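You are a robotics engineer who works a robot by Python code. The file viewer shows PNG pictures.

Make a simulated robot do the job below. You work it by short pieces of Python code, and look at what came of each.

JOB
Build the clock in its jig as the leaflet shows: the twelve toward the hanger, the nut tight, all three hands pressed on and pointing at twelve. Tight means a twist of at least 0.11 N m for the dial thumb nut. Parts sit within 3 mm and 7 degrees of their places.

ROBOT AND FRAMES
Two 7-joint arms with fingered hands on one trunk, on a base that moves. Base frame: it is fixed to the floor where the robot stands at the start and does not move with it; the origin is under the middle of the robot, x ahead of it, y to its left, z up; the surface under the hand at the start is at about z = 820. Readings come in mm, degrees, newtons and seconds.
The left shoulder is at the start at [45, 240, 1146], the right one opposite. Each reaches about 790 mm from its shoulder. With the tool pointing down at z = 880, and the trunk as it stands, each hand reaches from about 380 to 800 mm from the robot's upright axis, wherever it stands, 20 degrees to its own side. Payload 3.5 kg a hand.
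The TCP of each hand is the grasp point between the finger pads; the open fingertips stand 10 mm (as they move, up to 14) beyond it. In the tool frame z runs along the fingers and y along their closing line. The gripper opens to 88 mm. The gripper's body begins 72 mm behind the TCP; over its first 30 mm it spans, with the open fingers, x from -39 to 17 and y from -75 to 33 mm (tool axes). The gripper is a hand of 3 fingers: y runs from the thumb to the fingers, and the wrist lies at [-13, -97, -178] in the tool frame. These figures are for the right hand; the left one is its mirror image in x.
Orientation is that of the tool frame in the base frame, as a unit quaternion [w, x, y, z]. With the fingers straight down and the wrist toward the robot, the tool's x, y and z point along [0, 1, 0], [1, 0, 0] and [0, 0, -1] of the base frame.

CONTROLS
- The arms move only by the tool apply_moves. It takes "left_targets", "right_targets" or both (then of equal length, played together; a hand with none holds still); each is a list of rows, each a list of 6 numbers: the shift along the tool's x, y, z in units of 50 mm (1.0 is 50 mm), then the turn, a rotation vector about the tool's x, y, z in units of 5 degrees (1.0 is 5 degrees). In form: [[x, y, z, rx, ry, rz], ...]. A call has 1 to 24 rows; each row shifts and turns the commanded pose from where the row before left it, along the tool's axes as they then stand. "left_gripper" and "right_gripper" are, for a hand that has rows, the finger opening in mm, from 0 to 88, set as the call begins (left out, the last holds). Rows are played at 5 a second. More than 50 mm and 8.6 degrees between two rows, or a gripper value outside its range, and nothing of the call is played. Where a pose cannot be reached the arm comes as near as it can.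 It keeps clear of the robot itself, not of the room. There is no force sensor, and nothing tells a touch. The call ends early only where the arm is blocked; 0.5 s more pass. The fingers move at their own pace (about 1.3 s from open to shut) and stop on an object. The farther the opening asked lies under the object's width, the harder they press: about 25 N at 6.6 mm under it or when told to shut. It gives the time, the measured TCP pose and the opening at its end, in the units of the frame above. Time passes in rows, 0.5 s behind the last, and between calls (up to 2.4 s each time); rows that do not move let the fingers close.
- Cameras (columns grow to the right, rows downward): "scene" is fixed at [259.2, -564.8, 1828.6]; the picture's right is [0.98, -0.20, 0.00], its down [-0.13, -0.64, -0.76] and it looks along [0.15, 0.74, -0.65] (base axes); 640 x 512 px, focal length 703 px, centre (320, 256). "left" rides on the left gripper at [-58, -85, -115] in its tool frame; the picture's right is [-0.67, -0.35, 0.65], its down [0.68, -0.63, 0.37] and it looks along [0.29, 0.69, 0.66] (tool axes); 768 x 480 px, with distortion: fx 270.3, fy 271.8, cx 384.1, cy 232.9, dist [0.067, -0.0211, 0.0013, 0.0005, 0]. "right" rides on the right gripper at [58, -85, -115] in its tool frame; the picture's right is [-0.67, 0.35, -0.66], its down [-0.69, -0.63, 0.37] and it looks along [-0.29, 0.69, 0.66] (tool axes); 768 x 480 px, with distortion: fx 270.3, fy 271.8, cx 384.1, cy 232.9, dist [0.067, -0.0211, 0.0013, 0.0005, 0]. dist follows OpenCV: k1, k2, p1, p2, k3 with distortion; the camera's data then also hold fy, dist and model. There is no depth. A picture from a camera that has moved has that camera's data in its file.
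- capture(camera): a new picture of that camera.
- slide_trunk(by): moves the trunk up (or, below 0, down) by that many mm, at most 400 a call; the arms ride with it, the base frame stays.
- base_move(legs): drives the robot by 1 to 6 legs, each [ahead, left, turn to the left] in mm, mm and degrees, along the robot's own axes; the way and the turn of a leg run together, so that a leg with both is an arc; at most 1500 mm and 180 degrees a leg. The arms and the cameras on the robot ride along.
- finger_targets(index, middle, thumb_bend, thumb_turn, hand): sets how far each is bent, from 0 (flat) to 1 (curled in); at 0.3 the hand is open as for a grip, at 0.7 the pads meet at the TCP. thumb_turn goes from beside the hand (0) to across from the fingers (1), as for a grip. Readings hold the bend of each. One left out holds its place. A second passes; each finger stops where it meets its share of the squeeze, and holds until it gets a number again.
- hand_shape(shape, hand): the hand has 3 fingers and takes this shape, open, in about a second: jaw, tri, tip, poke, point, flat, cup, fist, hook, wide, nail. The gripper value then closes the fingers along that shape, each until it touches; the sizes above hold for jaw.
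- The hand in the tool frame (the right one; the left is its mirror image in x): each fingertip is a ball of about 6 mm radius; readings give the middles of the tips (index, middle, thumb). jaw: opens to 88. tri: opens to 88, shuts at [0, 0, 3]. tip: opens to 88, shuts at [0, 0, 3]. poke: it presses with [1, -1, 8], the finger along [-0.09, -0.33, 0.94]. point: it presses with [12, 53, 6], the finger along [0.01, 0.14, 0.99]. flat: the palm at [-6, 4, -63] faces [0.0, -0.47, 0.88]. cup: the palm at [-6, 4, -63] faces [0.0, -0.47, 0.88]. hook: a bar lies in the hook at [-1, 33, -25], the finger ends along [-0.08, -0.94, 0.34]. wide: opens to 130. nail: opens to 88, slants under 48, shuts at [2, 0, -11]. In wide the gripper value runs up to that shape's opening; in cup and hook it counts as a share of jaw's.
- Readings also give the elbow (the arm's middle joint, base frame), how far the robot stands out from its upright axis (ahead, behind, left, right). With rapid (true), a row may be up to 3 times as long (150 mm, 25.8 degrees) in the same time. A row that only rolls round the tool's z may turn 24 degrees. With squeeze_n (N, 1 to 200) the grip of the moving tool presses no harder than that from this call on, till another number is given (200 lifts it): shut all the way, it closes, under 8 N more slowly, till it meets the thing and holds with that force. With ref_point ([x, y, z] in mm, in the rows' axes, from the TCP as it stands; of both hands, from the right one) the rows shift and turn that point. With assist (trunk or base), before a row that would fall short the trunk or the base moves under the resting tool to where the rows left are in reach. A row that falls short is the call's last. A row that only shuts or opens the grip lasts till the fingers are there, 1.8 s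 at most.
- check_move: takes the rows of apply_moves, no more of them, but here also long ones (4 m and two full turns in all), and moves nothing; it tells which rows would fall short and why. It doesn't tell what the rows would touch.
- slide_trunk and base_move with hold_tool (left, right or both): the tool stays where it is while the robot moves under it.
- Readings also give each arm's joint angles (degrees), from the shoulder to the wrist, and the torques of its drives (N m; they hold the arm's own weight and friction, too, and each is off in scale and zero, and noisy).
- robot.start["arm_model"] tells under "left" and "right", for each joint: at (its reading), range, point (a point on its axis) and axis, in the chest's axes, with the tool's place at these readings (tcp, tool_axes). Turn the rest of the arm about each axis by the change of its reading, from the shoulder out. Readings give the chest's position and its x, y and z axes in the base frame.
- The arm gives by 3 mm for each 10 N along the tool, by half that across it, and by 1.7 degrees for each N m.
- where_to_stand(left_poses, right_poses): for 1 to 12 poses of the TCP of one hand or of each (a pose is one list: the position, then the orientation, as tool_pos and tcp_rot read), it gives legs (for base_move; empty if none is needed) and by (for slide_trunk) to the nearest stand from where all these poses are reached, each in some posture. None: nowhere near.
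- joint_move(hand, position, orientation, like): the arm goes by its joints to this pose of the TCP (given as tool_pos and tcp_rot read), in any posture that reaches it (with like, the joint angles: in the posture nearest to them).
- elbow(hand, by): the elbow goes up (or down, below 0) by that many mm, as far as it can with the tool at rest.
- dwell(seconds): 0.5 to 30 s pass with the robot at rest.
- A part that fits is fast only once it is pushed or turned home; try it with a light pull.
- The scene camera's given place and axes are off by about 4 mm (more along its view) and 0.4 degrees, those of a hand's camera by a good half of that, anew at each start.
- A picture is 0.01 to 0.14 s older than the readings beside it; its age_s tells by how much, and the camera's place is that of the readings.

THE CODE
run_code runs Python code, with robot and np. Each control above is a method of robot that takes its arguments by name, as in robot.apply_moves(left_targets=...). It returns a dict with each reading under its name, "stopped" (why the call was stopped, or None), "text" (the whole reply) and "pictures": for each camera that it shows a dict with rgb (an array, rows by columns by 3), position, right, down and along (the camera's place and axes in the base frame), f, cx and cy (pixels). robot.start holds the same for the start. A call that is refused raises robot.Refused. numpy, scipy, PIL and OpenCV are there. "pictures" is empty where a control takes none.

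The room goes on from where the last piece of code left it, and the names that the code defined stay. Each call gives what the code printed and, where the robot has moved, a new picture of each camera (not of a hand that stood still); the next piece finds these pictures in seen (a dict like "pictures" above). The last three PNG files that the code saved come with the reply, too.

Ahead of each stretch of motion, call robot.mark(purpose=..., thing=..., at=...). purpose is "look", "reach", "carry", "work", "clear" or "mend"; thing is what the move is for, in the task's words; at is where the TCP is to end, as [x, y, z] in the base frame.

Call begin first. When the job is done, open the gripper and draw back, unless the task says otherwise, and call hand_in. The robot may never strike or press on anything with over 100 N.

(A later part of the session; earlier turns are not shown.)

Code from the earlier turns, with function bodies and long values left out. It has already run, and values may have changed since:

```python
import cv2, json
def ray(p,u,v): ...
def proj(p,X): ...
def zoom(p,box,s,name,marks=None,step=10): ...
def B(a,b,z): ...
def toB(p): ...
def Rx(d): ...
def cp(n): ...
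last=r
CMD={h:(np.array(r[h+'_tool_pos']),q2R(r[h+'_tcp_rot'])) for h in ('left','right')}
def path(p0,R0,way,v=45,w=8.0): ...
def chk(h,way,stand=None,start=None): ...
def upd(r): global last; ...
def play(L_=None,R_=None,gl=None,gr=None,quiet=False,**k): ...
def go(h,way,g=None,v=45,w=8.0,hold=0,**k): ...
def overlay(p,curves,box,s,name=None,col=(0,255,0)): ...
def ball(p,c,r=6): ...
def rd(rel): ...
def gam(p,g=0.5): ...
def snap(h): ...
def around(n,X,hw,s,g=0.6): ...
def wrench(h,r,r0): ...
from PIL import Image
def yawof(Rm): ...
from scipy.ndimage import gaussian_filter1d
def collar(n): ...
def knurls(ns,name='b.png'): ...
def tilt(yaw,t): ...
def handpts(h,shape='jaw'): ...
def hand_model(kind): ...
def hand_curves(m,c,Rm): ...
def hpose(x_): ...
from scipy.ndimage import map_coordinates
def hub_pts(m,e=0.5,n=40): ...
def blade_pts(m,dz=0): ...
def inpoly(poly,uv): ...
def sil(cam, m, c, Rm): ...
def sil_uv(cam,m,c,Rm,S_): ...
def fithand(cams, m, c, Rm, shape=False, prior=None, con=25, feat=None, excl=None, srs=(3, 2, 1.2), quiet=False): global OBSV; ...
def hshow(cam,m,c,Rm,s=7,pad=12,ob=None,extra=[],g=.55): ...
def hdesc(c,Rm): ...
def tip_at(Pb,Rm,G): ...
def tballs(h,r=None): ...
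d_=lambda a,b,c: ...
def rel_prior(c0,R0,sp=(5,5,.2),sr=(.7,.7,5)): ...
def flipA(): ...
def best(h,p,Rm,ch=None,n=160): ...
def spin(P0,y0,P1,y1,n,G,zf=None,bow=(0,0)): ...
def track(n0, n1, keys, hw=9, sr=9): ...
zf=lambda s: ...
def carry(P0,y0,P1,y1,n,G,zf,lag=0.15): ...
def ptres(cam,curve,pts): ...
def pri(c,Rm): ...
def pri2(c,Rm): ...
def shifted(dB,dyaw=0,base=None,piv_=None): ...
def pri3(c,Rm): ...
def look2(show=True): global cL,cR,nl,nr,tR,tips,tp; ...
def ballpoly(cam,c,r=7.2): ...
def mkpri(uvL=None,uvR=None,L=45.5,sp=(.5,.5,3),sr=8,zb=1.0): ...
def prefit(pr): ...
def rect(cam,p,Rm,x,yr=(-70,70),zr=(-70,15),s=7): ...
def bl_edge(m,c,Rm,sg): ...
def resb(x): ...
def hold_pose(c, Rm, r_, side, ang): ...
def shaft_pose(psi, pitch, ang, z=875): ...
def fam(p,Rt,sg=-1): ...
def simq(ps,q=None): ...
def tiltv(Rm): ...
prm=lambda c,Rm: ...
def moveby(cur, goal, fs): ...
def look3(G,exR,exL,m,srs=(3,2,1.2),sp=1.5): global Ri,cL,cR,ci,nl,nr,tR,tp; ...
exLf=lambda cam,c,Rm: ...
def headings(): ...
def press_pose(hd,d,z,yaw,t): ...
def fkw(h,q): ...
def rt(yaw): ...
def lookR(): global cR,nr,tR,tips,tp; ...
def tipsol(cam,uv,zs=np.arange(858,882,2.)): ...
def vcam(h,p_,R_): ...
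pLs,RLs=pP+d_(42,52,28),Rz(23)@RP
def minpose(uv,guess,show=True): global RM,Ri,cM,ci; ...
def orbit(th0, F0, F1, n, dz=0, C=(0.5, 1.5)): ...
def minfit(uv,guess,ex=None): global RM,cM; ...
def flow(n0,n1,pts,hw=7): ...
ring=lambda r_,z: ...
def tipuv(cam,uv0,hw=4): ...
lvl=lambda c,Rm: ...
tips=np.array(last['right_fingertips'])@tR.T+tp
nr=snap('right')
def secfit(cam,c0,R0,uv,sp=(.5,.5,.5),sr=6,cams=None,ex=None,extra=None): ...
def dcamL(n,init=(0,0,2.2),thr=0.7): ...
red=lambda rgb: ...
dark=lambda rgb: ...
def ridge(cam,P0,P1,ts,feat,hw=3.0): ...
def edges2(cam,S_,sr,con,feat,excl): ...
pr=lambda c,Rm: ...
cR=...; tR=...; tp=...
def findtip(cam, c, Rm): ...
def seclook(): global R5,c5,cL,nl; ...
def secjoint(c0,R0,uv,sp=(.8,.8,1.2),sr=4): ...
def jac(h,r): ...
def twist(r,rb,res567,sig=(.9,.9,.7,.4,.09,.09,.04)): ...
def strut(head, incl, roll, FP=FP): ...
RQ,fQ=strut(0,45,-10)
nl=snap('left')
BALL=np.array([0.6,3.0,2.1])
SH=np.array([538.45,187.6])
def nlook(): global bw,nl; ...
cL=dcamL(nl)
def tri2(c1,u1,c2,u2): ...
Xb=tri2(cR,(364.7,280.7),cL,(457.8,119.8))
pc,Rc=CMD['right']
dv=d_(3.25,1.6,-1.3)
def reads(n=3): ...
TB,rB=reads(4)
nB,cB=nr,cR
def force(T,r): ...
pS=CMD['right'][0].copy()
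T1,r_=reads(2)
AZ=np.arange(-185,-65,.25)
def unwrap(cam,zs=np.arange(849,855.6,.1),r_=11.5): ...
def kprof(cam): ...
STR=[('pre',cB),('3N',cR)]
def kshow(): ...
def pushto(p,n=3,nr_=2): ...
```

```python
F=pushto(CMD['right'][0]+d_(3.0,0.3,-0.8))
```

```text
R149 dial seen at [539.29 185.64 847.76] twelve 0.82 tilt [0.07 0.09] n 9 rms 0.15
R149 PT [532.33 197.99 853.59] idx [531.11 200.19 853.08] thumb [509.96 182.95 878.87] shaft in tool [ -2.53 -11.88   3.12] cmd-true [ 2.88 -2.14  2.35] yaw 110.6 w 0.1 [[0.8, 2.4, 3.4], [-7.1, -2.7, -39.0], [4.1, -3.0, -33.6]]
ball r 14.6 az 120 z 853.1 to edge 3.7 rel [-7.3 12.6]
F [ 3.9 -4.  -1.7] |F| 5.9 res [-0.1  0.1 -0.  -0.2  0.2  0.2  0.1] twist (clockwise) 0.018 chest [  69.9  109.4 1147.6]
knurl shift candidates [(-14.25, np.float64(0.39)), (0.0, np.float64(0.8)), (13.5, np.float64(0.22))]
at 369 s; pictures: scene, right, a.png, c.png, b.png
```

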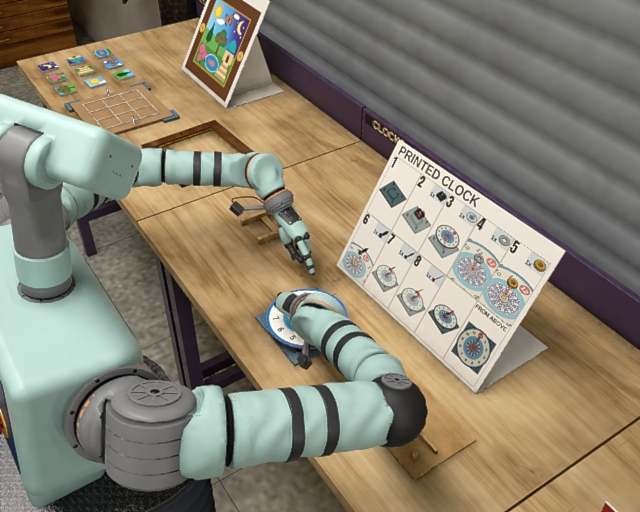

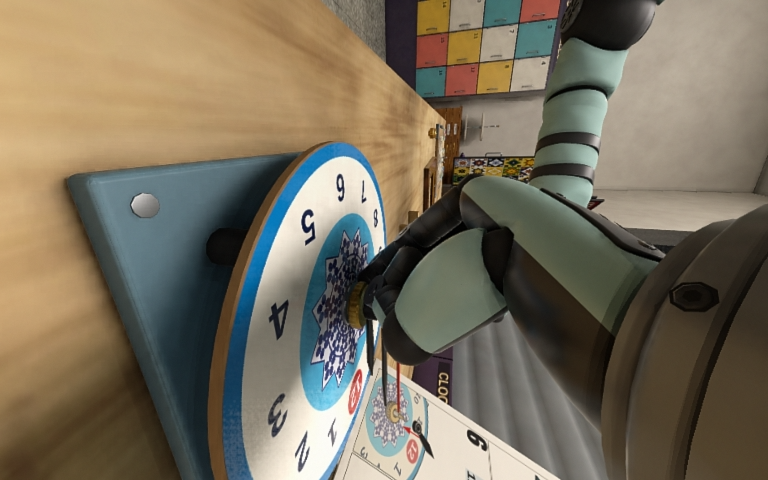

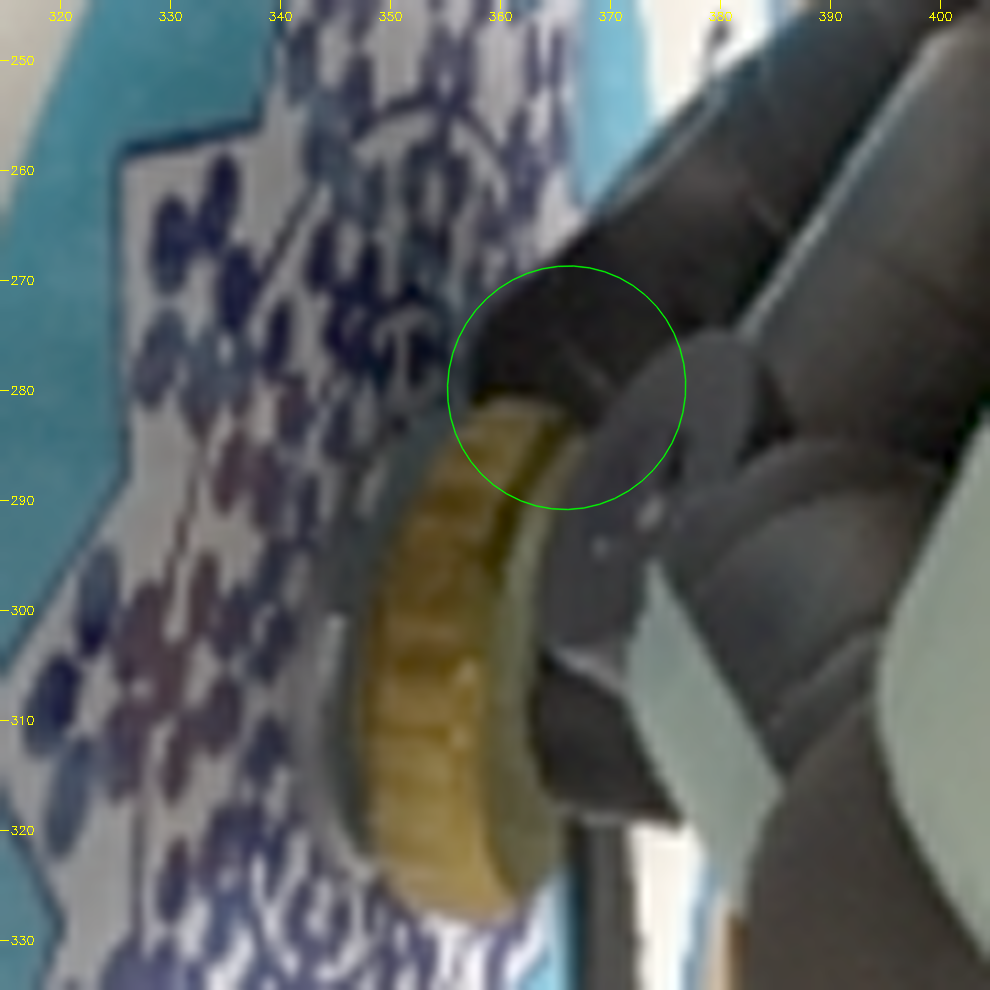

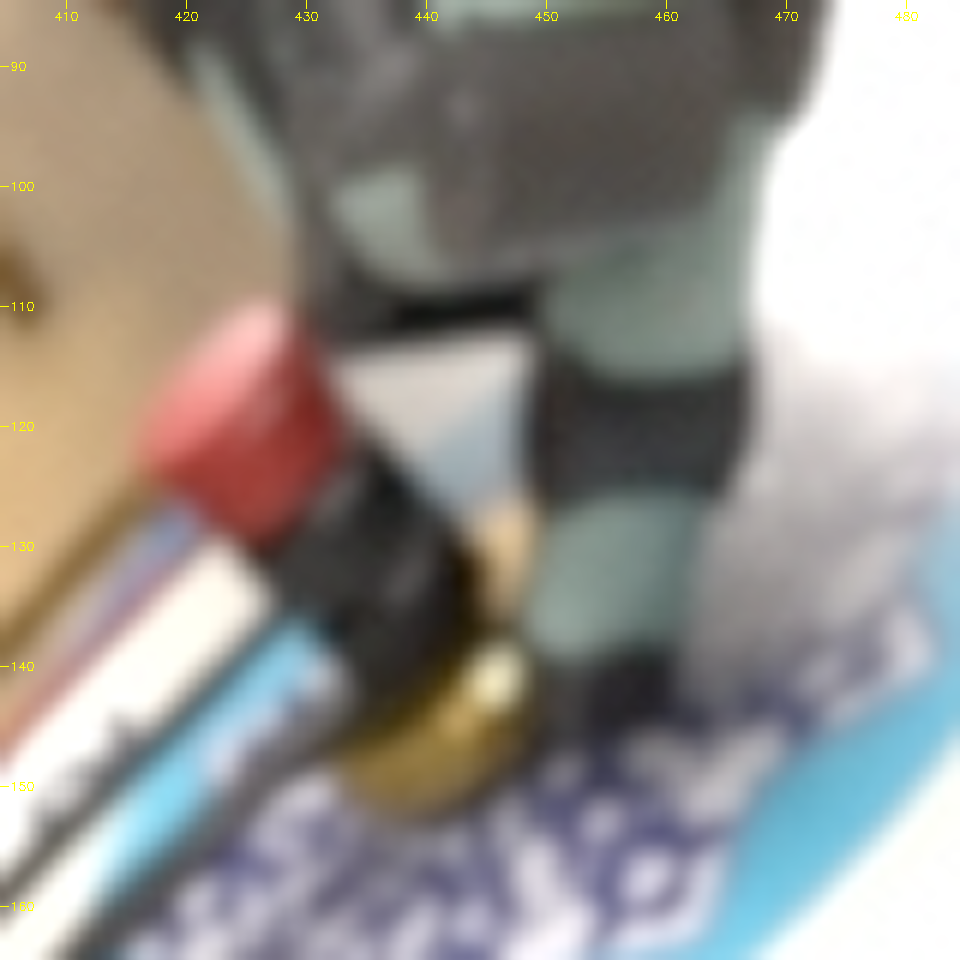

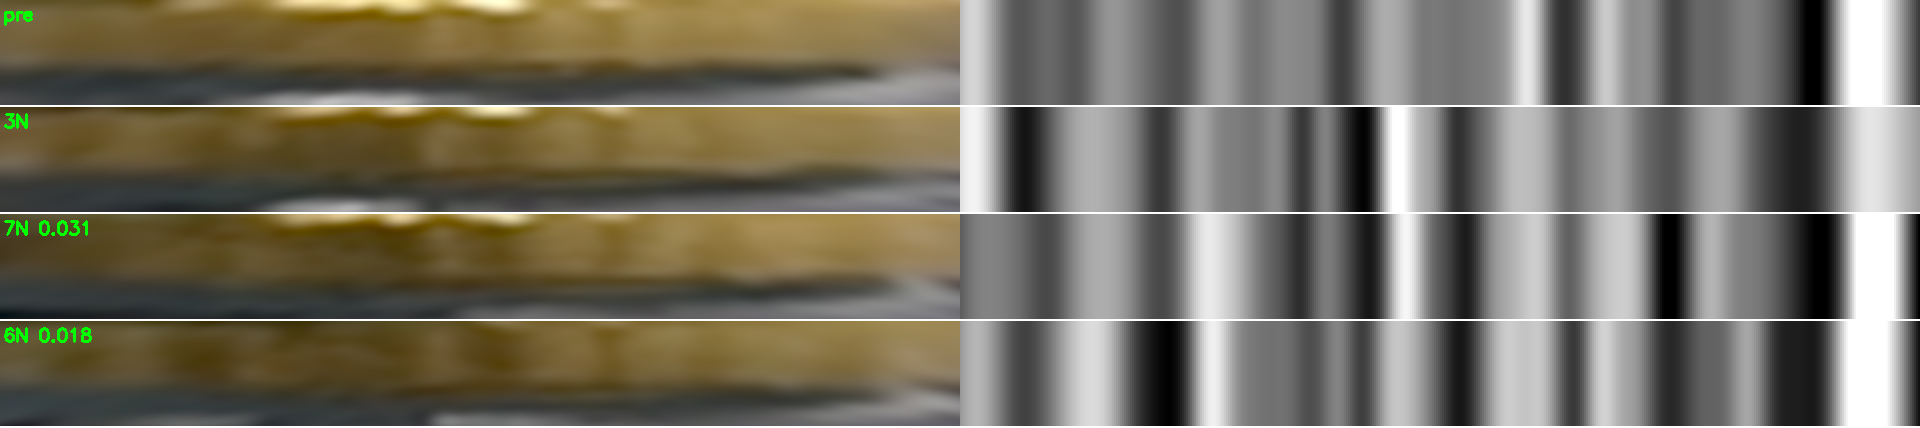

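```python
print(last['right_bend'])
pc,Rc=CMD['right'];YN=137
top_=tip_at([SH[0],SH[1],905+2.5],rt(YN),np.array([4.5,0,3.0]))
way=[(pc+d_(-3,1.5,2.5),Rc,4),(pc+d_(-12,2,12),Rc,13),(pc+d_(-28,1,34),Rc,28)]
ps=path(pc,Rc,way)+path(way[-1][0],Rc,[top_],v=12,w=7.5)
for p_,R_ in ps:print(toB(p_+R_@BALL).round(1),toB(p_+R_@[4,-3,-33]).round(0),round(yawof(R_)))
chk('right',ps)
simq(ps[::2]+[tip_at([SH[0],SH[1],857],rt(y_),np.array([4.5,0,3.0])) for y_ in (137,135,120,105)])
```

```text
[0.7, 0.93, 1.0, 1.0]
[531.7 199.  857.9] [512. 182. 882.] 111
[530.2 199.7 859.1] [510. 183. 883.] 111
[525.7 200.  863.9] [506. 183. 888.] 111
[521.2 200.2 868.6] [501. 183. 893.] 111
[505.2 199.2 890.6] [485. 182. 915.] 111
[510.  198.4 893.1] [493. 182. 920.] 114
[514.8 197.4 895.5] [501. 181. 924.] 118
[519.6 196.5 898.1] [509. 181. 929.] 122
[524.4 195.5 900.6] [518. 182. 933.] 125
[529.2 194.5 903.2] [526. 182. 937.] 129
[534.1 193.5 905.9] [534. 183. 940.] 133
[539.  192.5 908.6] [542. 185. 943.] 137
every row is in reach
right fingertips at the last pose, as now bent (base frame): [[427.0, 380.0, 905.0], [437.0, 384.0, 948.0], [433.0, 373.0, 942.0]]
   [80, 36, -87, 100, 55, -21, -13] 0.0 ez 1083
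   [80, 37, -86, 102, 54, -23, -12] 0.0 ez 1083
   [80, 39, -82, 109, 54, -30, -7] 0.0 ez 1087
   [99, 37, -99, 98, 116, -20, -56] 0.0 ez 1173
   [94, 31, -87, 82, 139, -51, -66] 0.0 ez 1145
   [96, 22, -86, 61, 157, -78, -67] 0.0 ez 1140
   [92, 10, -86, 41, 162, -93, -70] 0.0 ez 1102
   [91, 11, -86, 43, 161, -90, -69] 0.0 ez 1103
   [91, 19, -89, 58, 154, -71, -61] 0.0 ez 1114
   [93, 25, -93, 70, 146, -52, -50] 0.0 ez 1130
at 369 s; pictures: scene
```

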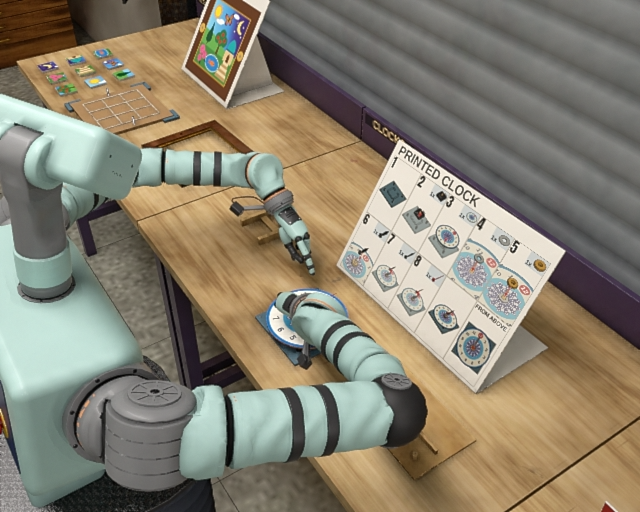

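```python
YN=128;GN2=np.array([4.7,0,3.5])
pc,Rc=CMD['right'];top_=tip_at([SH[0],SH[1],903+2.5],rt(YN),GN2)
ps=path(pc,Rc,way)+path(way[-1][0],Rc,[top_],v=12,w=7.5)
LB=np.array([-12,53,0.]);pD=B(574,232,854.3)-RLs@LB
Ls=path(*CMD['left'],[(pD+[0,0,9],RLs)],v=5);Ls=[CMD['left']]*(len(ps)-len(Ls))+Ls
chk('left',[(pD-[0,0,8],RLs)])
robot.mark(purpose='mend',thing='dial thumb nut',at=list(top_[0]-[0,0,48]))
play(L_=Ls,R_=ps)
r=robot.finger_targets(index=0.52,thumb_bend=0.52,thumb_turn=0.91,hand='right');upd(r)
print(r['right_fingertips'],r['right_bend'],r['right_shape'])
lookR();nl=snap('left')
Image.fromarray(around(nr,B(545,187,870),90,5,0.6)).save('a.png')
```

```text
every row is in reach
left fingertips at the last pose, as now bent (base frame): [[443.0, 431.0, 845.0], [427.0, 499.0, 878.0], [425.0, 456.0, 860.0]]
t 371.9 chest [24.2, 129.3, 1148.9]
left [429.5 479.9 848.4] B [578.99 282.04 848.4 ] err [ 1.21 -2.26 -2.08] rot err [ 0.07  0.06 -0.42] w 80.5 
   q [54.8, 57.3, -53.9, 83.8, -77.9, 61.5, 95.5] el [85.1, 633.1, 1052.6] tips [[-11.9, 51.3, -0.3], [7.0, -5.3, -48.2], [-15.4, 26.1, -22.2]]
right [430.5 378.9 906.4] B [541.75 188.15 906.4 ] err [ 0.35 -2.23 -2.6 ] rot err [ 0.28  0.28 -0.04] w 0.1 
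   q [91.7, 19.6, -80.2, 56.5, 154.6, -84.8, -58.4] el [438.4, 65.1, 1127.9] tips [[2.5, 0.1, 2.6], [-7.1, -2.7, -39.0], [4.1, -3.0, -33.6]]
[[1.7, 3.2, 2.4], [-7.1, -2.7, -39.0], [8.3, -0.9, -29.4]] [0.71, 0.93, 1.0, 0.95] fingers
R150 dial seen at [538.94 186.09 849.44] twelve 0.94 tilt [0.22 0.16] n 13 rms 0.13
R150 PT [541.35 188.43 902.34] idx [538.07 189.91 903.11] thumb [536.19 181.14 934.59] shaft in tool [2.87 1.02 3.04] cmd-true [0.83 2.06 3.66] yaw 127.4 w 17.5 [[1.7, 3.2, 2.4], [-7.1, -2.7, -39.0], [8.3, -0.9, -29.4]]
at 373 s; pictures: scene, right, left, a.png
```

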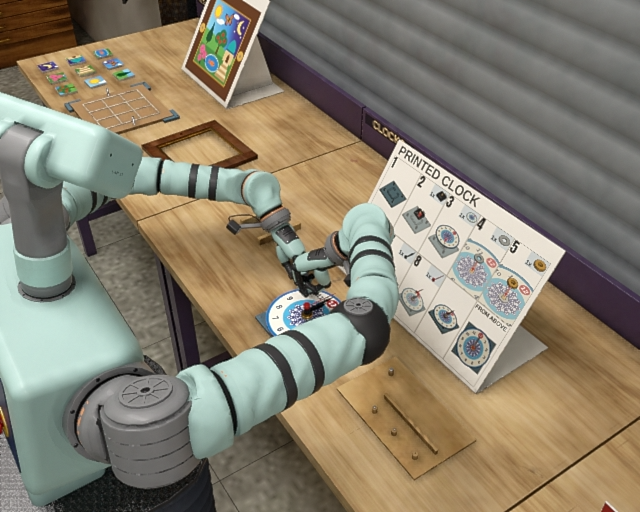

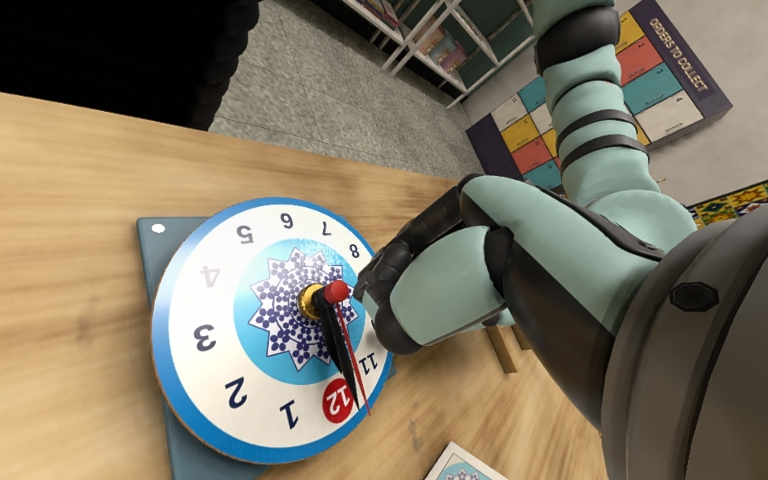

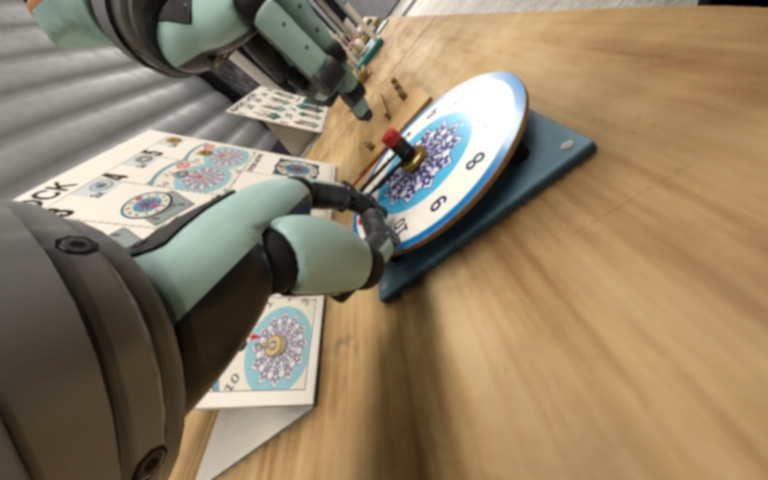

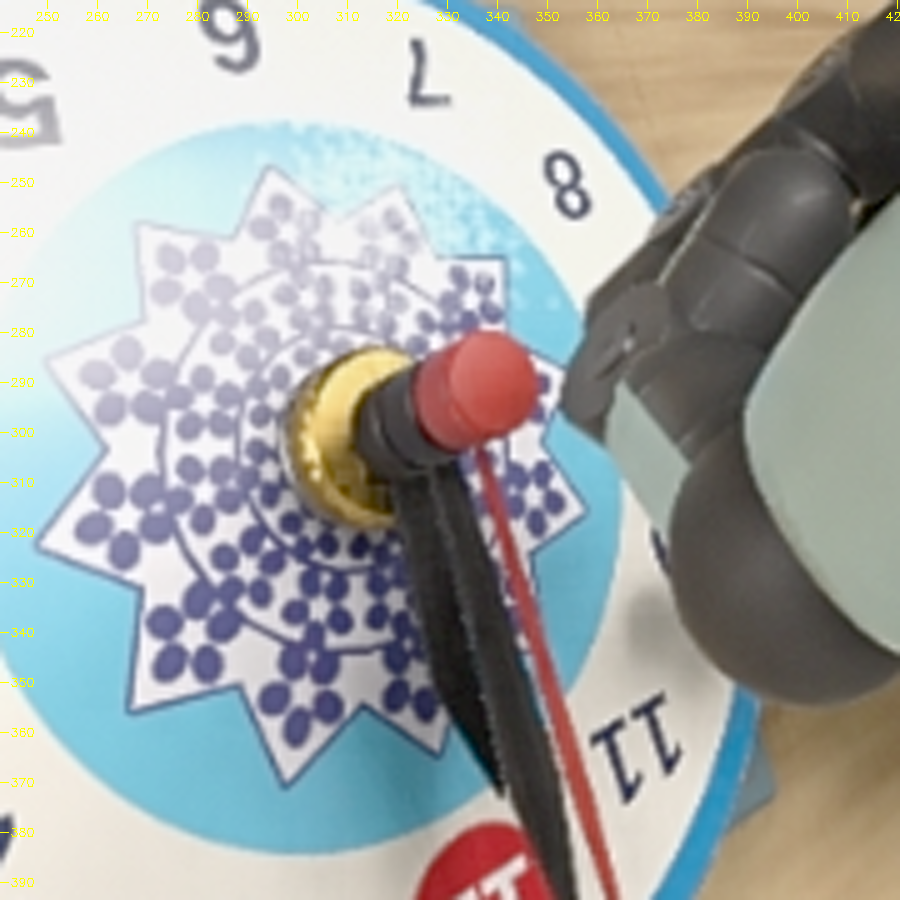

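```python
play(R_=[CMD['right']],squeeze_n=25,quiet=True);print(last['right_fingertips'],last['right_bend'],last['right_shape'])
r=robot.finger_targets(index=0.52,thumb_bend=0.52,thumb_turn=0.91,hand='right');upd(r)
print(r['right_fingertips'],r['right_bend'],r['right_shape'],r['right_gripper_width'])
```

```text
[[4.7, 16.5, 3.2], [-7.1, -2.7, -39.0], [11.8, -12.1, -9.1]] [0.61, 0.93, 0.52, 0.95] fingers
[[5.1, 26.8, 2.2], [-7.1, -2.7, -39.0], [11.1, -27.0, 1.5]] [0.52, 0.93, 0.51, 0.93] fingers 38.7
at 375 s; pictures: scene, right
```

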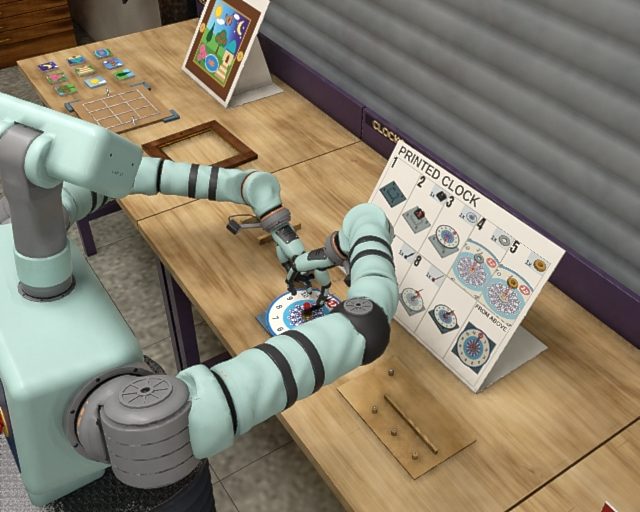

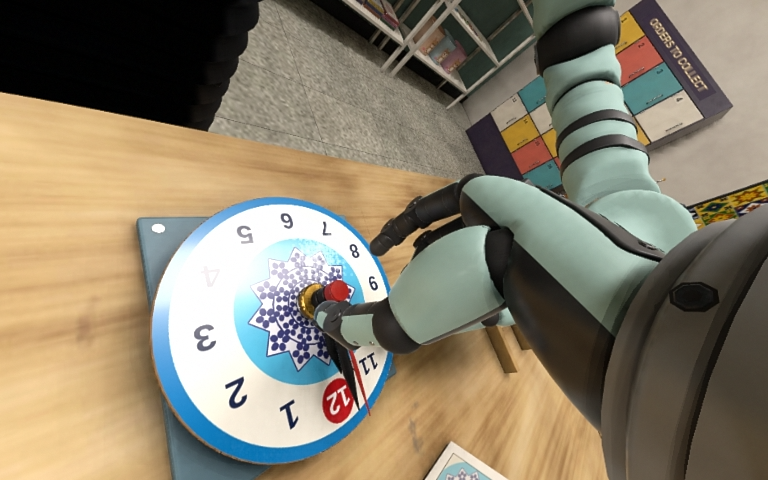

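```python
r=robot.finger_targets(index=0.555,thumb_bend=0.555,thumb_turn=0.88,hand='right');upd(r)
print(r['right_fingertips'],r['right_bend'])
lookR();ft=np.array(r['right_fingertips']);GN2=np.array([(ft[0,0]+ft[2,0])/2,-0.3,3.0]);print('d',ft[2,0]-ft[0,0],GN2)
off=toB(CMD['right'][0]-tp);print(off)
rL0=last
pc,Rc=CMD['right'];e_=tip_at(np.array([SH[0],SH[1],858.0])+[0.6,0.9,3.0],Rc,GN2)[0]
Rs=[(pc+(e_-pc)*np.array([min(1,s*3.5),min(1,s*3.5),s]),Rc) for s in (.06,.2,.4,.62,.8,.93,1)]
Ls=[(pD+[0,0,z],RLs) for z in (7,4.5,2,0,-2,-4,-5.5)]
robot.mark(purpose='mend',thing='dial thumb nut',at=list(e_))
play(L_=Ls,R_=Rs)
def glook():
    global nl
    lookR();nl=snap('left')
    for k,nm in ((0,'idx'),(2,'thumb')):
        b=toB(tips[k]);v=b[:2]-SH;print(nm,'r %.1f az %.0f z %.1f'%(np.hypot(*v),np.degrees(np.arctan2(v[1],v[0])),b[2]),end='; ')
    print('nut in tool',tR.T@(B(*SH,854.8)-tp))
    Image.fromarray(overlay(gam(cR,.6),[ball(cR,tips[0],5.5),ball(cR,tips[2],5.5)],(305,225,425,375),7)).save('a.png')
    Image.fromarray(zoom(gam(cp(nl),0.7),(345,110,455,215),9,None)).save('c.png')
glook();print('left F',wrench('left',last,rL0))
```

```text
[[4.5, 22.7, 3.5], [-7.1, -2.7, -39.0], [14.1, -25.2, 2.1]] [0.55, 0.93, 0.54, 0.92]
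R151 dial seen at [538.93 186.15 849.37] twelve 0.97 tilt [0.27 0.08] n 14 rms 0.13
R151 PT [541.3  188.45 902.41] idx [523.96 203.77 903.08] thumb [545.38 159.86 901.88] shaft in tool [2.84 0.97 3.03] cmd-true [0.89 2.04 3.59] yaw 127.4 w 33.2 [[4.5, 22.7, 3.5], [-7.1, -2.7, -39.0], [14.1, -25.2, 2.1]]
d 9.6 [ 9.3 -0.3  3. ]
[0.89 2.04 3.59]
t 377.7 chest [22.9, 127.8, 1150.4]
left [428.4 479.6 837. ] B [577.86 282.18 837.  ] err [ 0.11 -2.56  1.02] rot err [-0.57 -0.24 -0.4 ] w 0.1 
   q [53.7, 56.0, -53.7, 81.7, -77.0, 61.5, 93.0] el [88.0, 629.5, 1043.5] tips [[-12.5, 54.8, -1.1], [7.0, -5.3, -48.2], [-15.4, 26.1, -22.2]]
right [432.6 385.2 862. ] B [546.08 193.19 862.  ] err [ 0.23 -1.14 -2.01] rot err [ 0.14  0.07 -0.14] w 33.1 
   q [83.7, 13.4, -70.5, 48.5, 143.6, -89.7, -58.6] el [421.3, 76.9, 1085.5] tips [[4.5, 22.7, 3.5], [-7.1, -2.7, -39.0], [14.1, -25.2, 2.1]]
R152 dial seen at [538.23 185.65 848.5 ] twelve 0.83 tilt [0.36 0.76] n 11 rms 0.27
R152 PT [545.56 193.07 857.35] idx [528.15 208.3  858.21] thumb [549.77 164.51 856.49] shaft in tool [ 9.04 -0.07  2.88] cmd-true [0.65 1.44 3.67] yaw 127.6 w 33.1 [[4.5, 22.7, 3.5], [-7.1, -2.7, -39.0], [14.1, -25.2, 2.1]]
idx r 23.1 az 116 z 858.2; thumb r 25.7 az -64 z 856.5; nut in tool [ 9.01 -0.15  5.43]
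left F [-0.11  1.12  7.44]
at 378 s; pictures: scene, right, left, a.png, c.png
```

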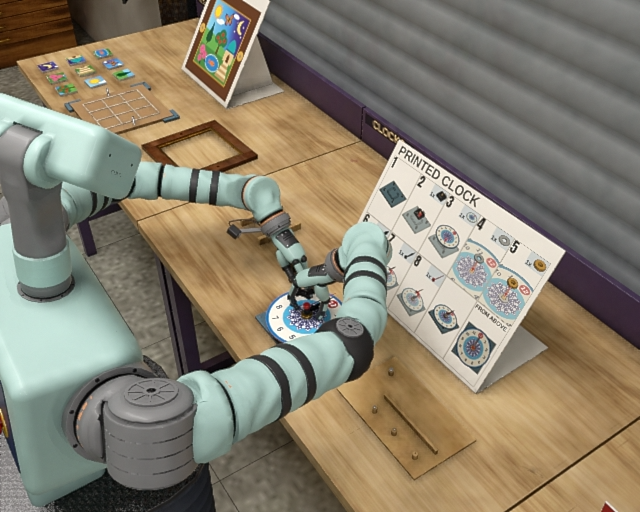

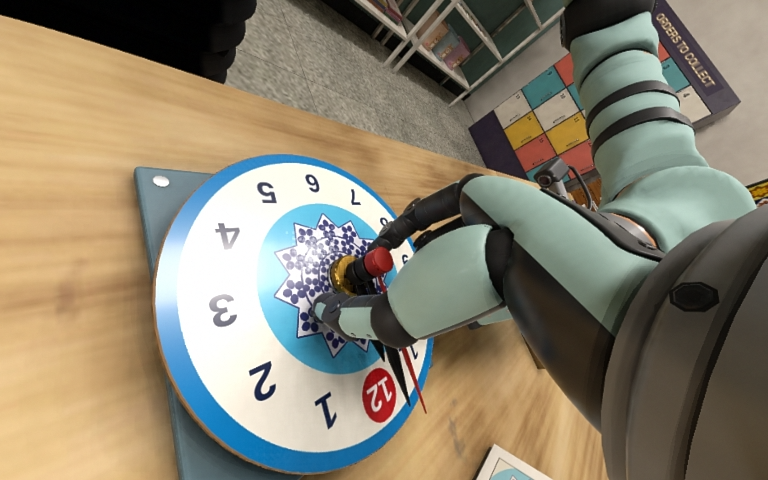

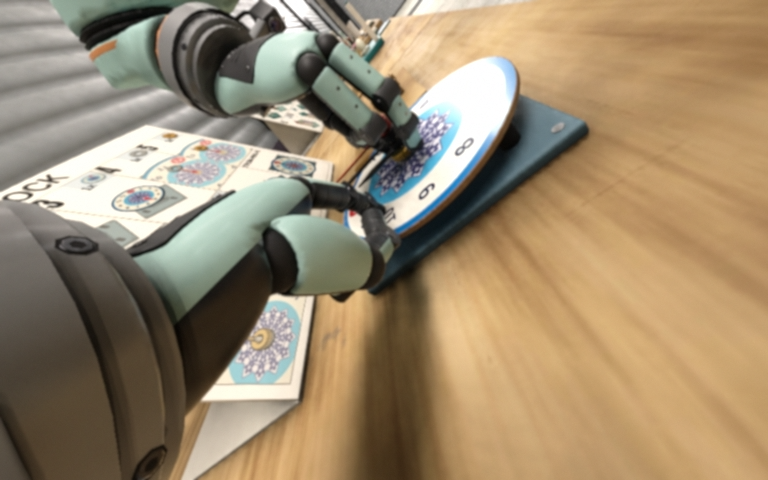

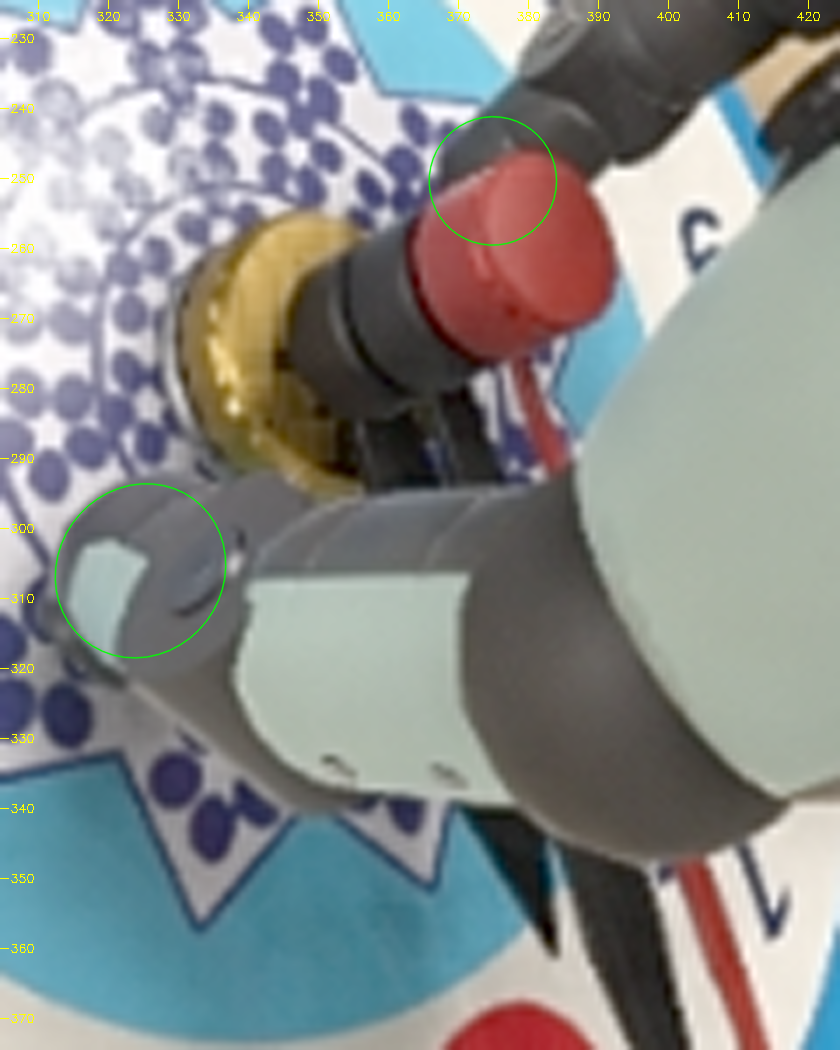

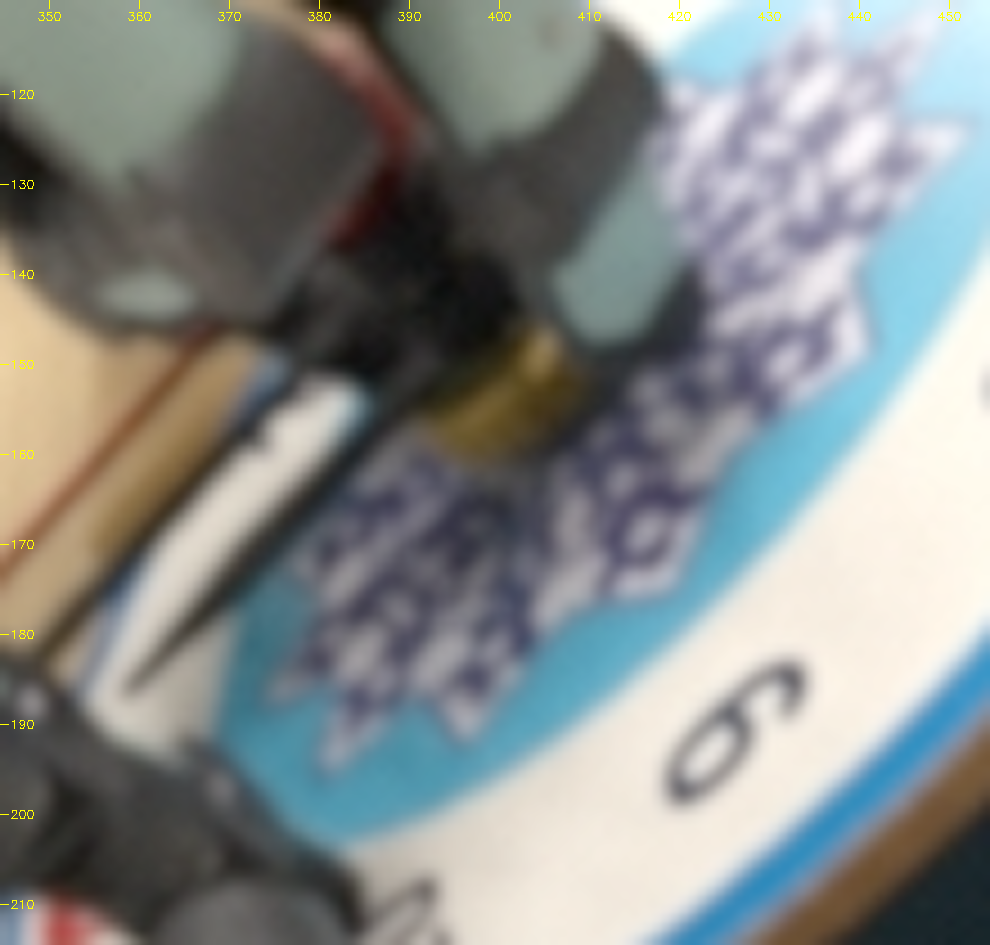

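```python
def rn(yaw): return rd(yaw)@Rx(-1.5)
pc,Rc=CMD['right'];cN=toB(pc+Rc@GN2)+[0,0,-2.2]+np.r_[toB(Rc[:,1]*0.5)[:2],0]
play(R_=[tip_at(cN+[0,0,1.0],rd(126.5)@Rx(-2.2),GN2),tip_at(cN,rn(125),GN2)],quiet=True)
TB,rB=reads(4);print(TB.mean(0).round(3),TB.std(0).round(3))
glook();nB,cB=nr,cR
def twist2(T,r,TB_=None):
    Rm,Jv,Jw,pp=jac('right',r);off_=Rm@GN2/1000;Jv=Jv+np.cross(Jw,off_);dt=T.mean(0)-(TB if TB_ is None else TB_).mean(0)
    sig=np.array((.7,.7,.6,.3,.07,.07,.02));A_=np.c_[Jv,Jw]/sig[:,None];A_=np.vstack([A_,np.c_[np.zeros((2,3)),np.eye(2)/.08,np.zeros(2)]]);y_=np.r_[dt/sig,0,0]
    x_=np.linalg.lstsq(A_,y_,rcond=None)[0];C=np.linalg.inv(A_.T@A_)
    print('dtau',dt.round(3),'F',toB(x_[:3]).round(1),'twist cw %.3f +- %.3f'%(-x_[5],np.sqrt(C[5,5])));return -x_[5]
```

```text
[15.27  2.51  6.58  0.37  0.42 -0.    0.09] [0.15 0.46 0.15 0.15 0.03 0.02 0.01]
R153 dial seen at [538.92 186.24 849.09] twelve 0.65 tilt [0.35 0.79] n 11 rms 0.28
R153 PT [545.58 192.92 855.3 ] idx [528.9  208.96 855.57] thumb [548.44 164.17 855.07] shaft in tool [ 8.94 -0.36  2.86] cmd-true [0.63 1.61 3.51] yaw 124.9 w 33.0 [[4.5, 22.7, 3.5], [-7.1, -2.7, -39.0], [14.1, -25.2, 2.1]]
idx r 23.4 az 114 z 855.6; thumb r 25.5 az -67 z 855.1; nut in tool [ 8.89 -0.3   3.36]
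at 380 s; pictures: scene, left, a.png, c.png
```

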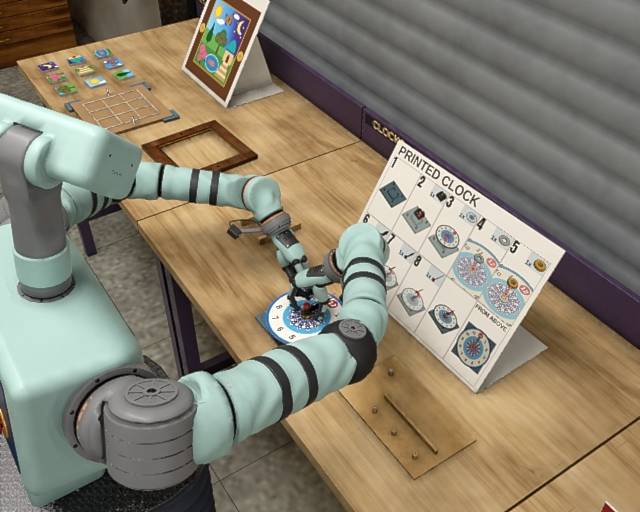

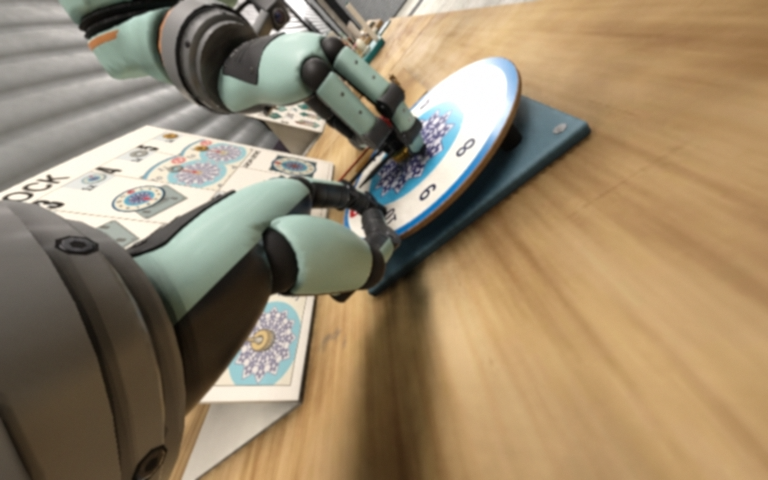

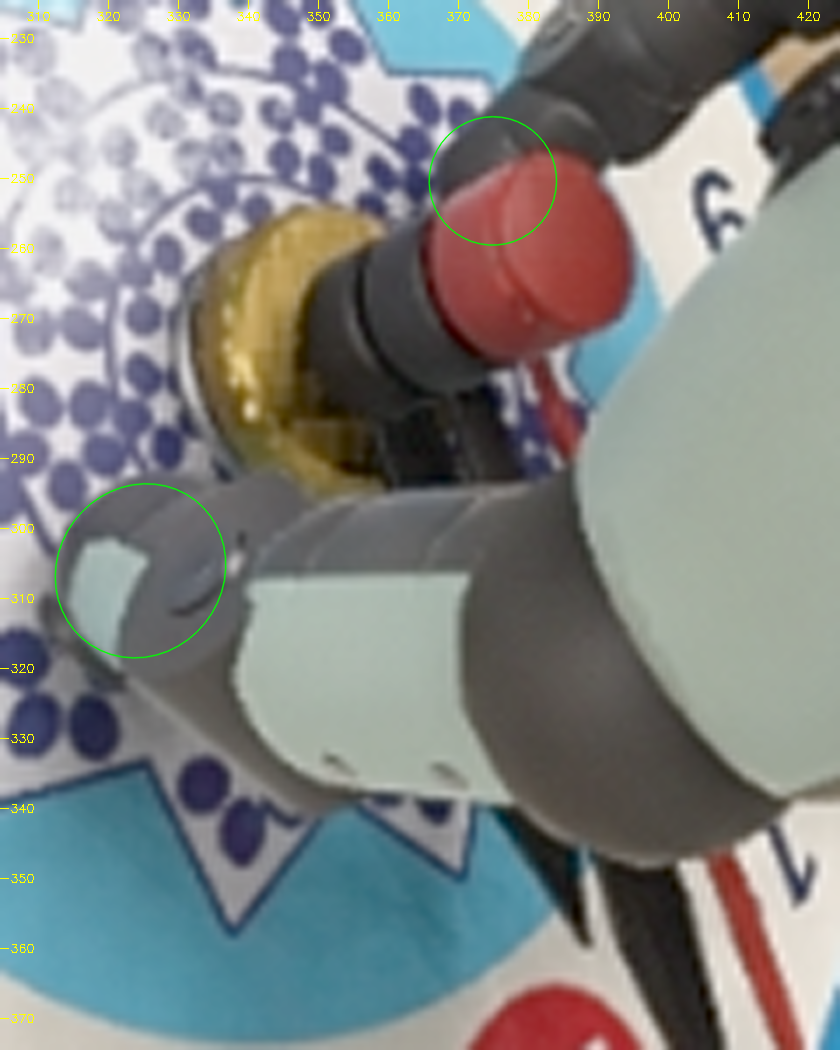

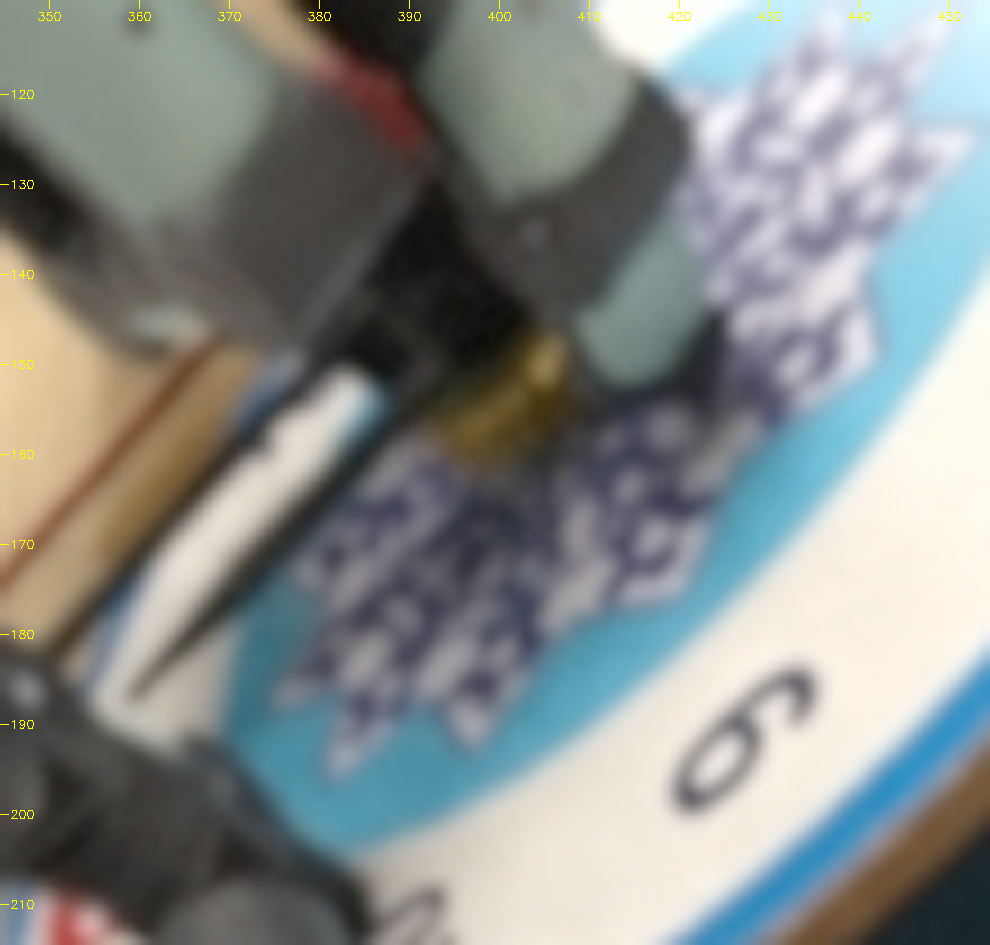

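```python
import inspect
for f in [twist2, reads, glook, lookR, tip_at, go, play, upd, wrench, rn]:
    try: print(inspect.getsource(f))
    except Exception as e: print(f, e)
print(last['text'])
print(cN, GN2, TB)
```

```text
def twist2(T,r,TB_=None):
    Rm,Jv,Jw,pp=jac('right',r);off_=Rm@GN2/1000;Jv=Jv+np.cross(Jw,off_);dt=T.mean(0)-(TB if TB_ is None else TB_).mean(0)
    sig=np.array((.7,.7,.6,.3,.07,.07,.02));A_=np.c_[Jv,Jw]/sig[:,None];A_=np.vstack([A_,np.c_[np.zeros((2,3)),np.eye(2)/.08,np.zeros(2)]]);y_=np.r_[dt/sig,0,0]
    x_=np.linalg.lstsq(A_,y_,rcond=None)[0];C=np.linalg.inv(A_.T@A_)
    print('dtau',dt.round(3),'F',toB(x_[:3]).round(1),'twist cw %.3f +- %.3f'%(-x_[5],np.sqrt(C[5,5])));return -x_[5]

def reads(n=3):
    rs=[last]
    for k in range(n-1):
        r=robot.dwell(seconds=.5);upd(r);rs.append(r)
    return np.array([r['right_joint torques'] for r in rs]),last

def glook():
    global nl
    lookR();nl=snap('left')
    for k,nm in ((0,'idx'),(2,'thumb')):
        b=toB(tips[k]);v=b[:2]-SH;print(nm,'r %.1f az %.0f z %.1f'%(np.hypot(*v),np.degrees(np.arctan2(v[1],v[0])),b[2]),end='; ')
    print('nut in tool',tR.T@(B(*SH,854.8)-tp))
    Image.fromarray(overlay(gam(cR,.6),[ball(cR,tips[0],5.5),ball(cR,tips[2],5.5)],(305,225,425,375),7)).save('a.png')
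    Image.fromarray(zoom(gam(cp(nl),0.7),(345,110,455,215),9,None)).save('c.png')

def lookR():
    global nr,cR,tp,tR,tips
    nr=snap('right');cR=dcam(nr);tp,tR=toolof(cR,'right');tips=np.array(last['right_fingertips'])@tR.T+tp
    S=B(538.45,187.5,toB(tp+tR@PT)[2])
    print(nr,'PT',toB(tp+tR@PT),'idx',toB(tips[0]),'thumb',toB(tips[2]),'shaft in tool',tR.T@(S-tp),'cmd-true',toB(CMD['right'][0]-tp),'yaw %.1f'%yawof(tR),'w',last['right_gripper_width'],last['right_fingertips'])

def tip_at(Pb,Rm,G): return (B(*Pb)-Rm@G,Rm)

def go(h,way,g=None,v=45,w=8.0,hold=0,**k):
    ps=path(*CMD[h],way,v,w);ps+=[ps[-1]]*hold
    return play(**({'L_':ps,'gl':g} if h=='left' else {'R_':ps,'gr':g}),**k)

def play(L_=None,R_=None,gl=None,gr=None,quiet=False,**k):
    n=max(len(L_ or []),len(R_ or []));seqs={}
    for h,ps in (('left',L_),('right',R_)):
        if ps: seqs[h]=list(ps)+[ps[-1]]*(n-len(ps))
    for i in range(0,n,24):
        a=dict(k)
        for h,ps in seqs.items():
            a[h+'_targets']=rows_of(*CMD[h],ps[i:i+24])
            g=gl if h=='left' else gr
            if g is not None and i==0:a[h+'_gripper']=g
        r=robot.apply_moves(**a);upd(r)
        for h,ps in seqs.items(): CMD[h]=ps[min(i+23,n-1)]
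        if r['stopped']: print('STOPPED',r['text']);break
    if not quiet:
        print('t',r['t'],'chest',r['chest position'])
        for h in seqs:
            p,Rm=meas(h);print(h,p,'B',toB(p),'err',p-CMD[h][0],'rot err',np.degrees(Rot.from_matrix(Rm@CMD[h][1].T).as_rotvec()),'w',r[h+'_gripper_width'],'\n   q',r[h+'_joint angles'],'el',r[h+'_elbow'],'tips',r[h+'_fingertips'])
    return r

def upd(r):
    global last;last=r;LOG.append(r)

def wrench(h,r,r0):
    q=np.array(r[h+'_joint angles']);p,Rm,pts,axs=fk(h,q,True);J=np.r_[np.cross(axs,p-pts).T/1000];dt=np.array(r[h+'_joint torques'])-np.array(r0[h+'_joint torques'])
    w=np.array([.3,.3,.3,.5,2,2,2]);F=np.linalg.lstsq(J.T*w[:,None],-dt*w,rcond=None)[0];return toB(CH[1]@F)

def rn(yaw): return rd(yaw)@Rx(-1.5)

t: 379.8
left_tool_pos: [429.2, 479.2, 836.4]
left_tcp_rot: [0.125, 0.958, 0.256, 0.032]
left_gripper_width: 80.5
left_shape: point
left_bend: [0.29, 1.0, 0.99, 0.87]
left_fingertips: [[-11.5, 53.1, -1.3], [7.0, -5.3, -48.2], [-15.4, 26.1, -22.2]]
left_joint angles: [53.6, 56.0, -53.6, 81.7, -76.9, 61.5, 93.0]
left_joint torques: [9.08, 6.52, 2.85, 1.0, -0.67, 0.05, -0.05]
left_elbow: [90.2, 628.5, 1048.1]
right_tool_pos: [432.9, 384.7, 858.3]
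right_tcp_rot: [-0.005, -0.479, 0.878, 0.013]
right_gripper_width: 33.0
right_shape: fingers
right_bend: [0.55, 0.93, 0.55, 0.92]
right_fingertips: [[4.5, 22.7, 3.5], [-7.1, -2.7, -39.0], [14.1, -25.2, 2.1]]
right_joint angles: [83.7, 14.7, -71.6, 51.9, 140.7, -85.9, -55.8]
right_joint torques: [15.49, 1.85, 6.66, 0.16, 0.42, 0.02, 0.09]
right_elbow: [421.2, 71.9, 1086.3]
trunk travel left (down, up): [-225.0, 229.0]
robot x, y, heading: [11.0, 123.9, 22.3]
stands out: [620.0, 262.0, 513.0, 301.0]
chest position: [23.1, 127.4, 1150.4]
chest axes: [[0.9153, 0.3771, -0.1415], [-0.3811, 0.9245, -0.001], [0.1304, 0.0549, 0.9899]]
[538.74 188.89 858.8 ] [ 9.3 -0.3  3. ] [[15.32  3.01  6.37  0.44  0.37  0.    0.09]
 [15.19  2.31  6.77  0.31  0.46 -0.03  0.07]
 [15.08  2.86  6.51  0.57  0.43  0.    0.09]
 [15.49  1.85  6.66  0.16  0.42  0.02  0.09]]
at 380 s; pictures: none, as the robot has not moved
```

```python
glook()
Image.fromarray(gam(cR,.7)).resize((1536,960),Image.LANCZOS).save('b.png')
```

```text
R154 dial seen at [538.92 186.23 849.1 ] twelve 0.65 tilt [0.35 0.78] n 11 rms 0.29
R154 PT [545.58 192.92 855.29] idx [528.9  208.97 855.56] thumb [548.44 164.17 855.07] shaft in tool [ 8.95 -0.36  2.86] cmd-true [0.63 1.6  3.52] yaw 124.9 w 33.0 [[4.5, 22.7, 3.5], [-7.1, -2.7, -39.0], [14.1, -25.2, 2.1]]
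idx r 23.4 az 114 z 855.6; thumb r 25.5 az -67 z 855.1; nut in tool [ 8.9  -0.3   3.36]
Traceback (most recent call last):
  File "code331", line 2, in <module>
    Image.fromarray(gam(cR,.7)).resize((1536,960),Image.LANCZOS).save('b.png')
    ~~~~~~~~~~~~~~~^^^^^^^^^^^^
AttributeError: 'dict' object has no attribute '__array_interface__'
at 380 s; pictures: a.png, c.png
```

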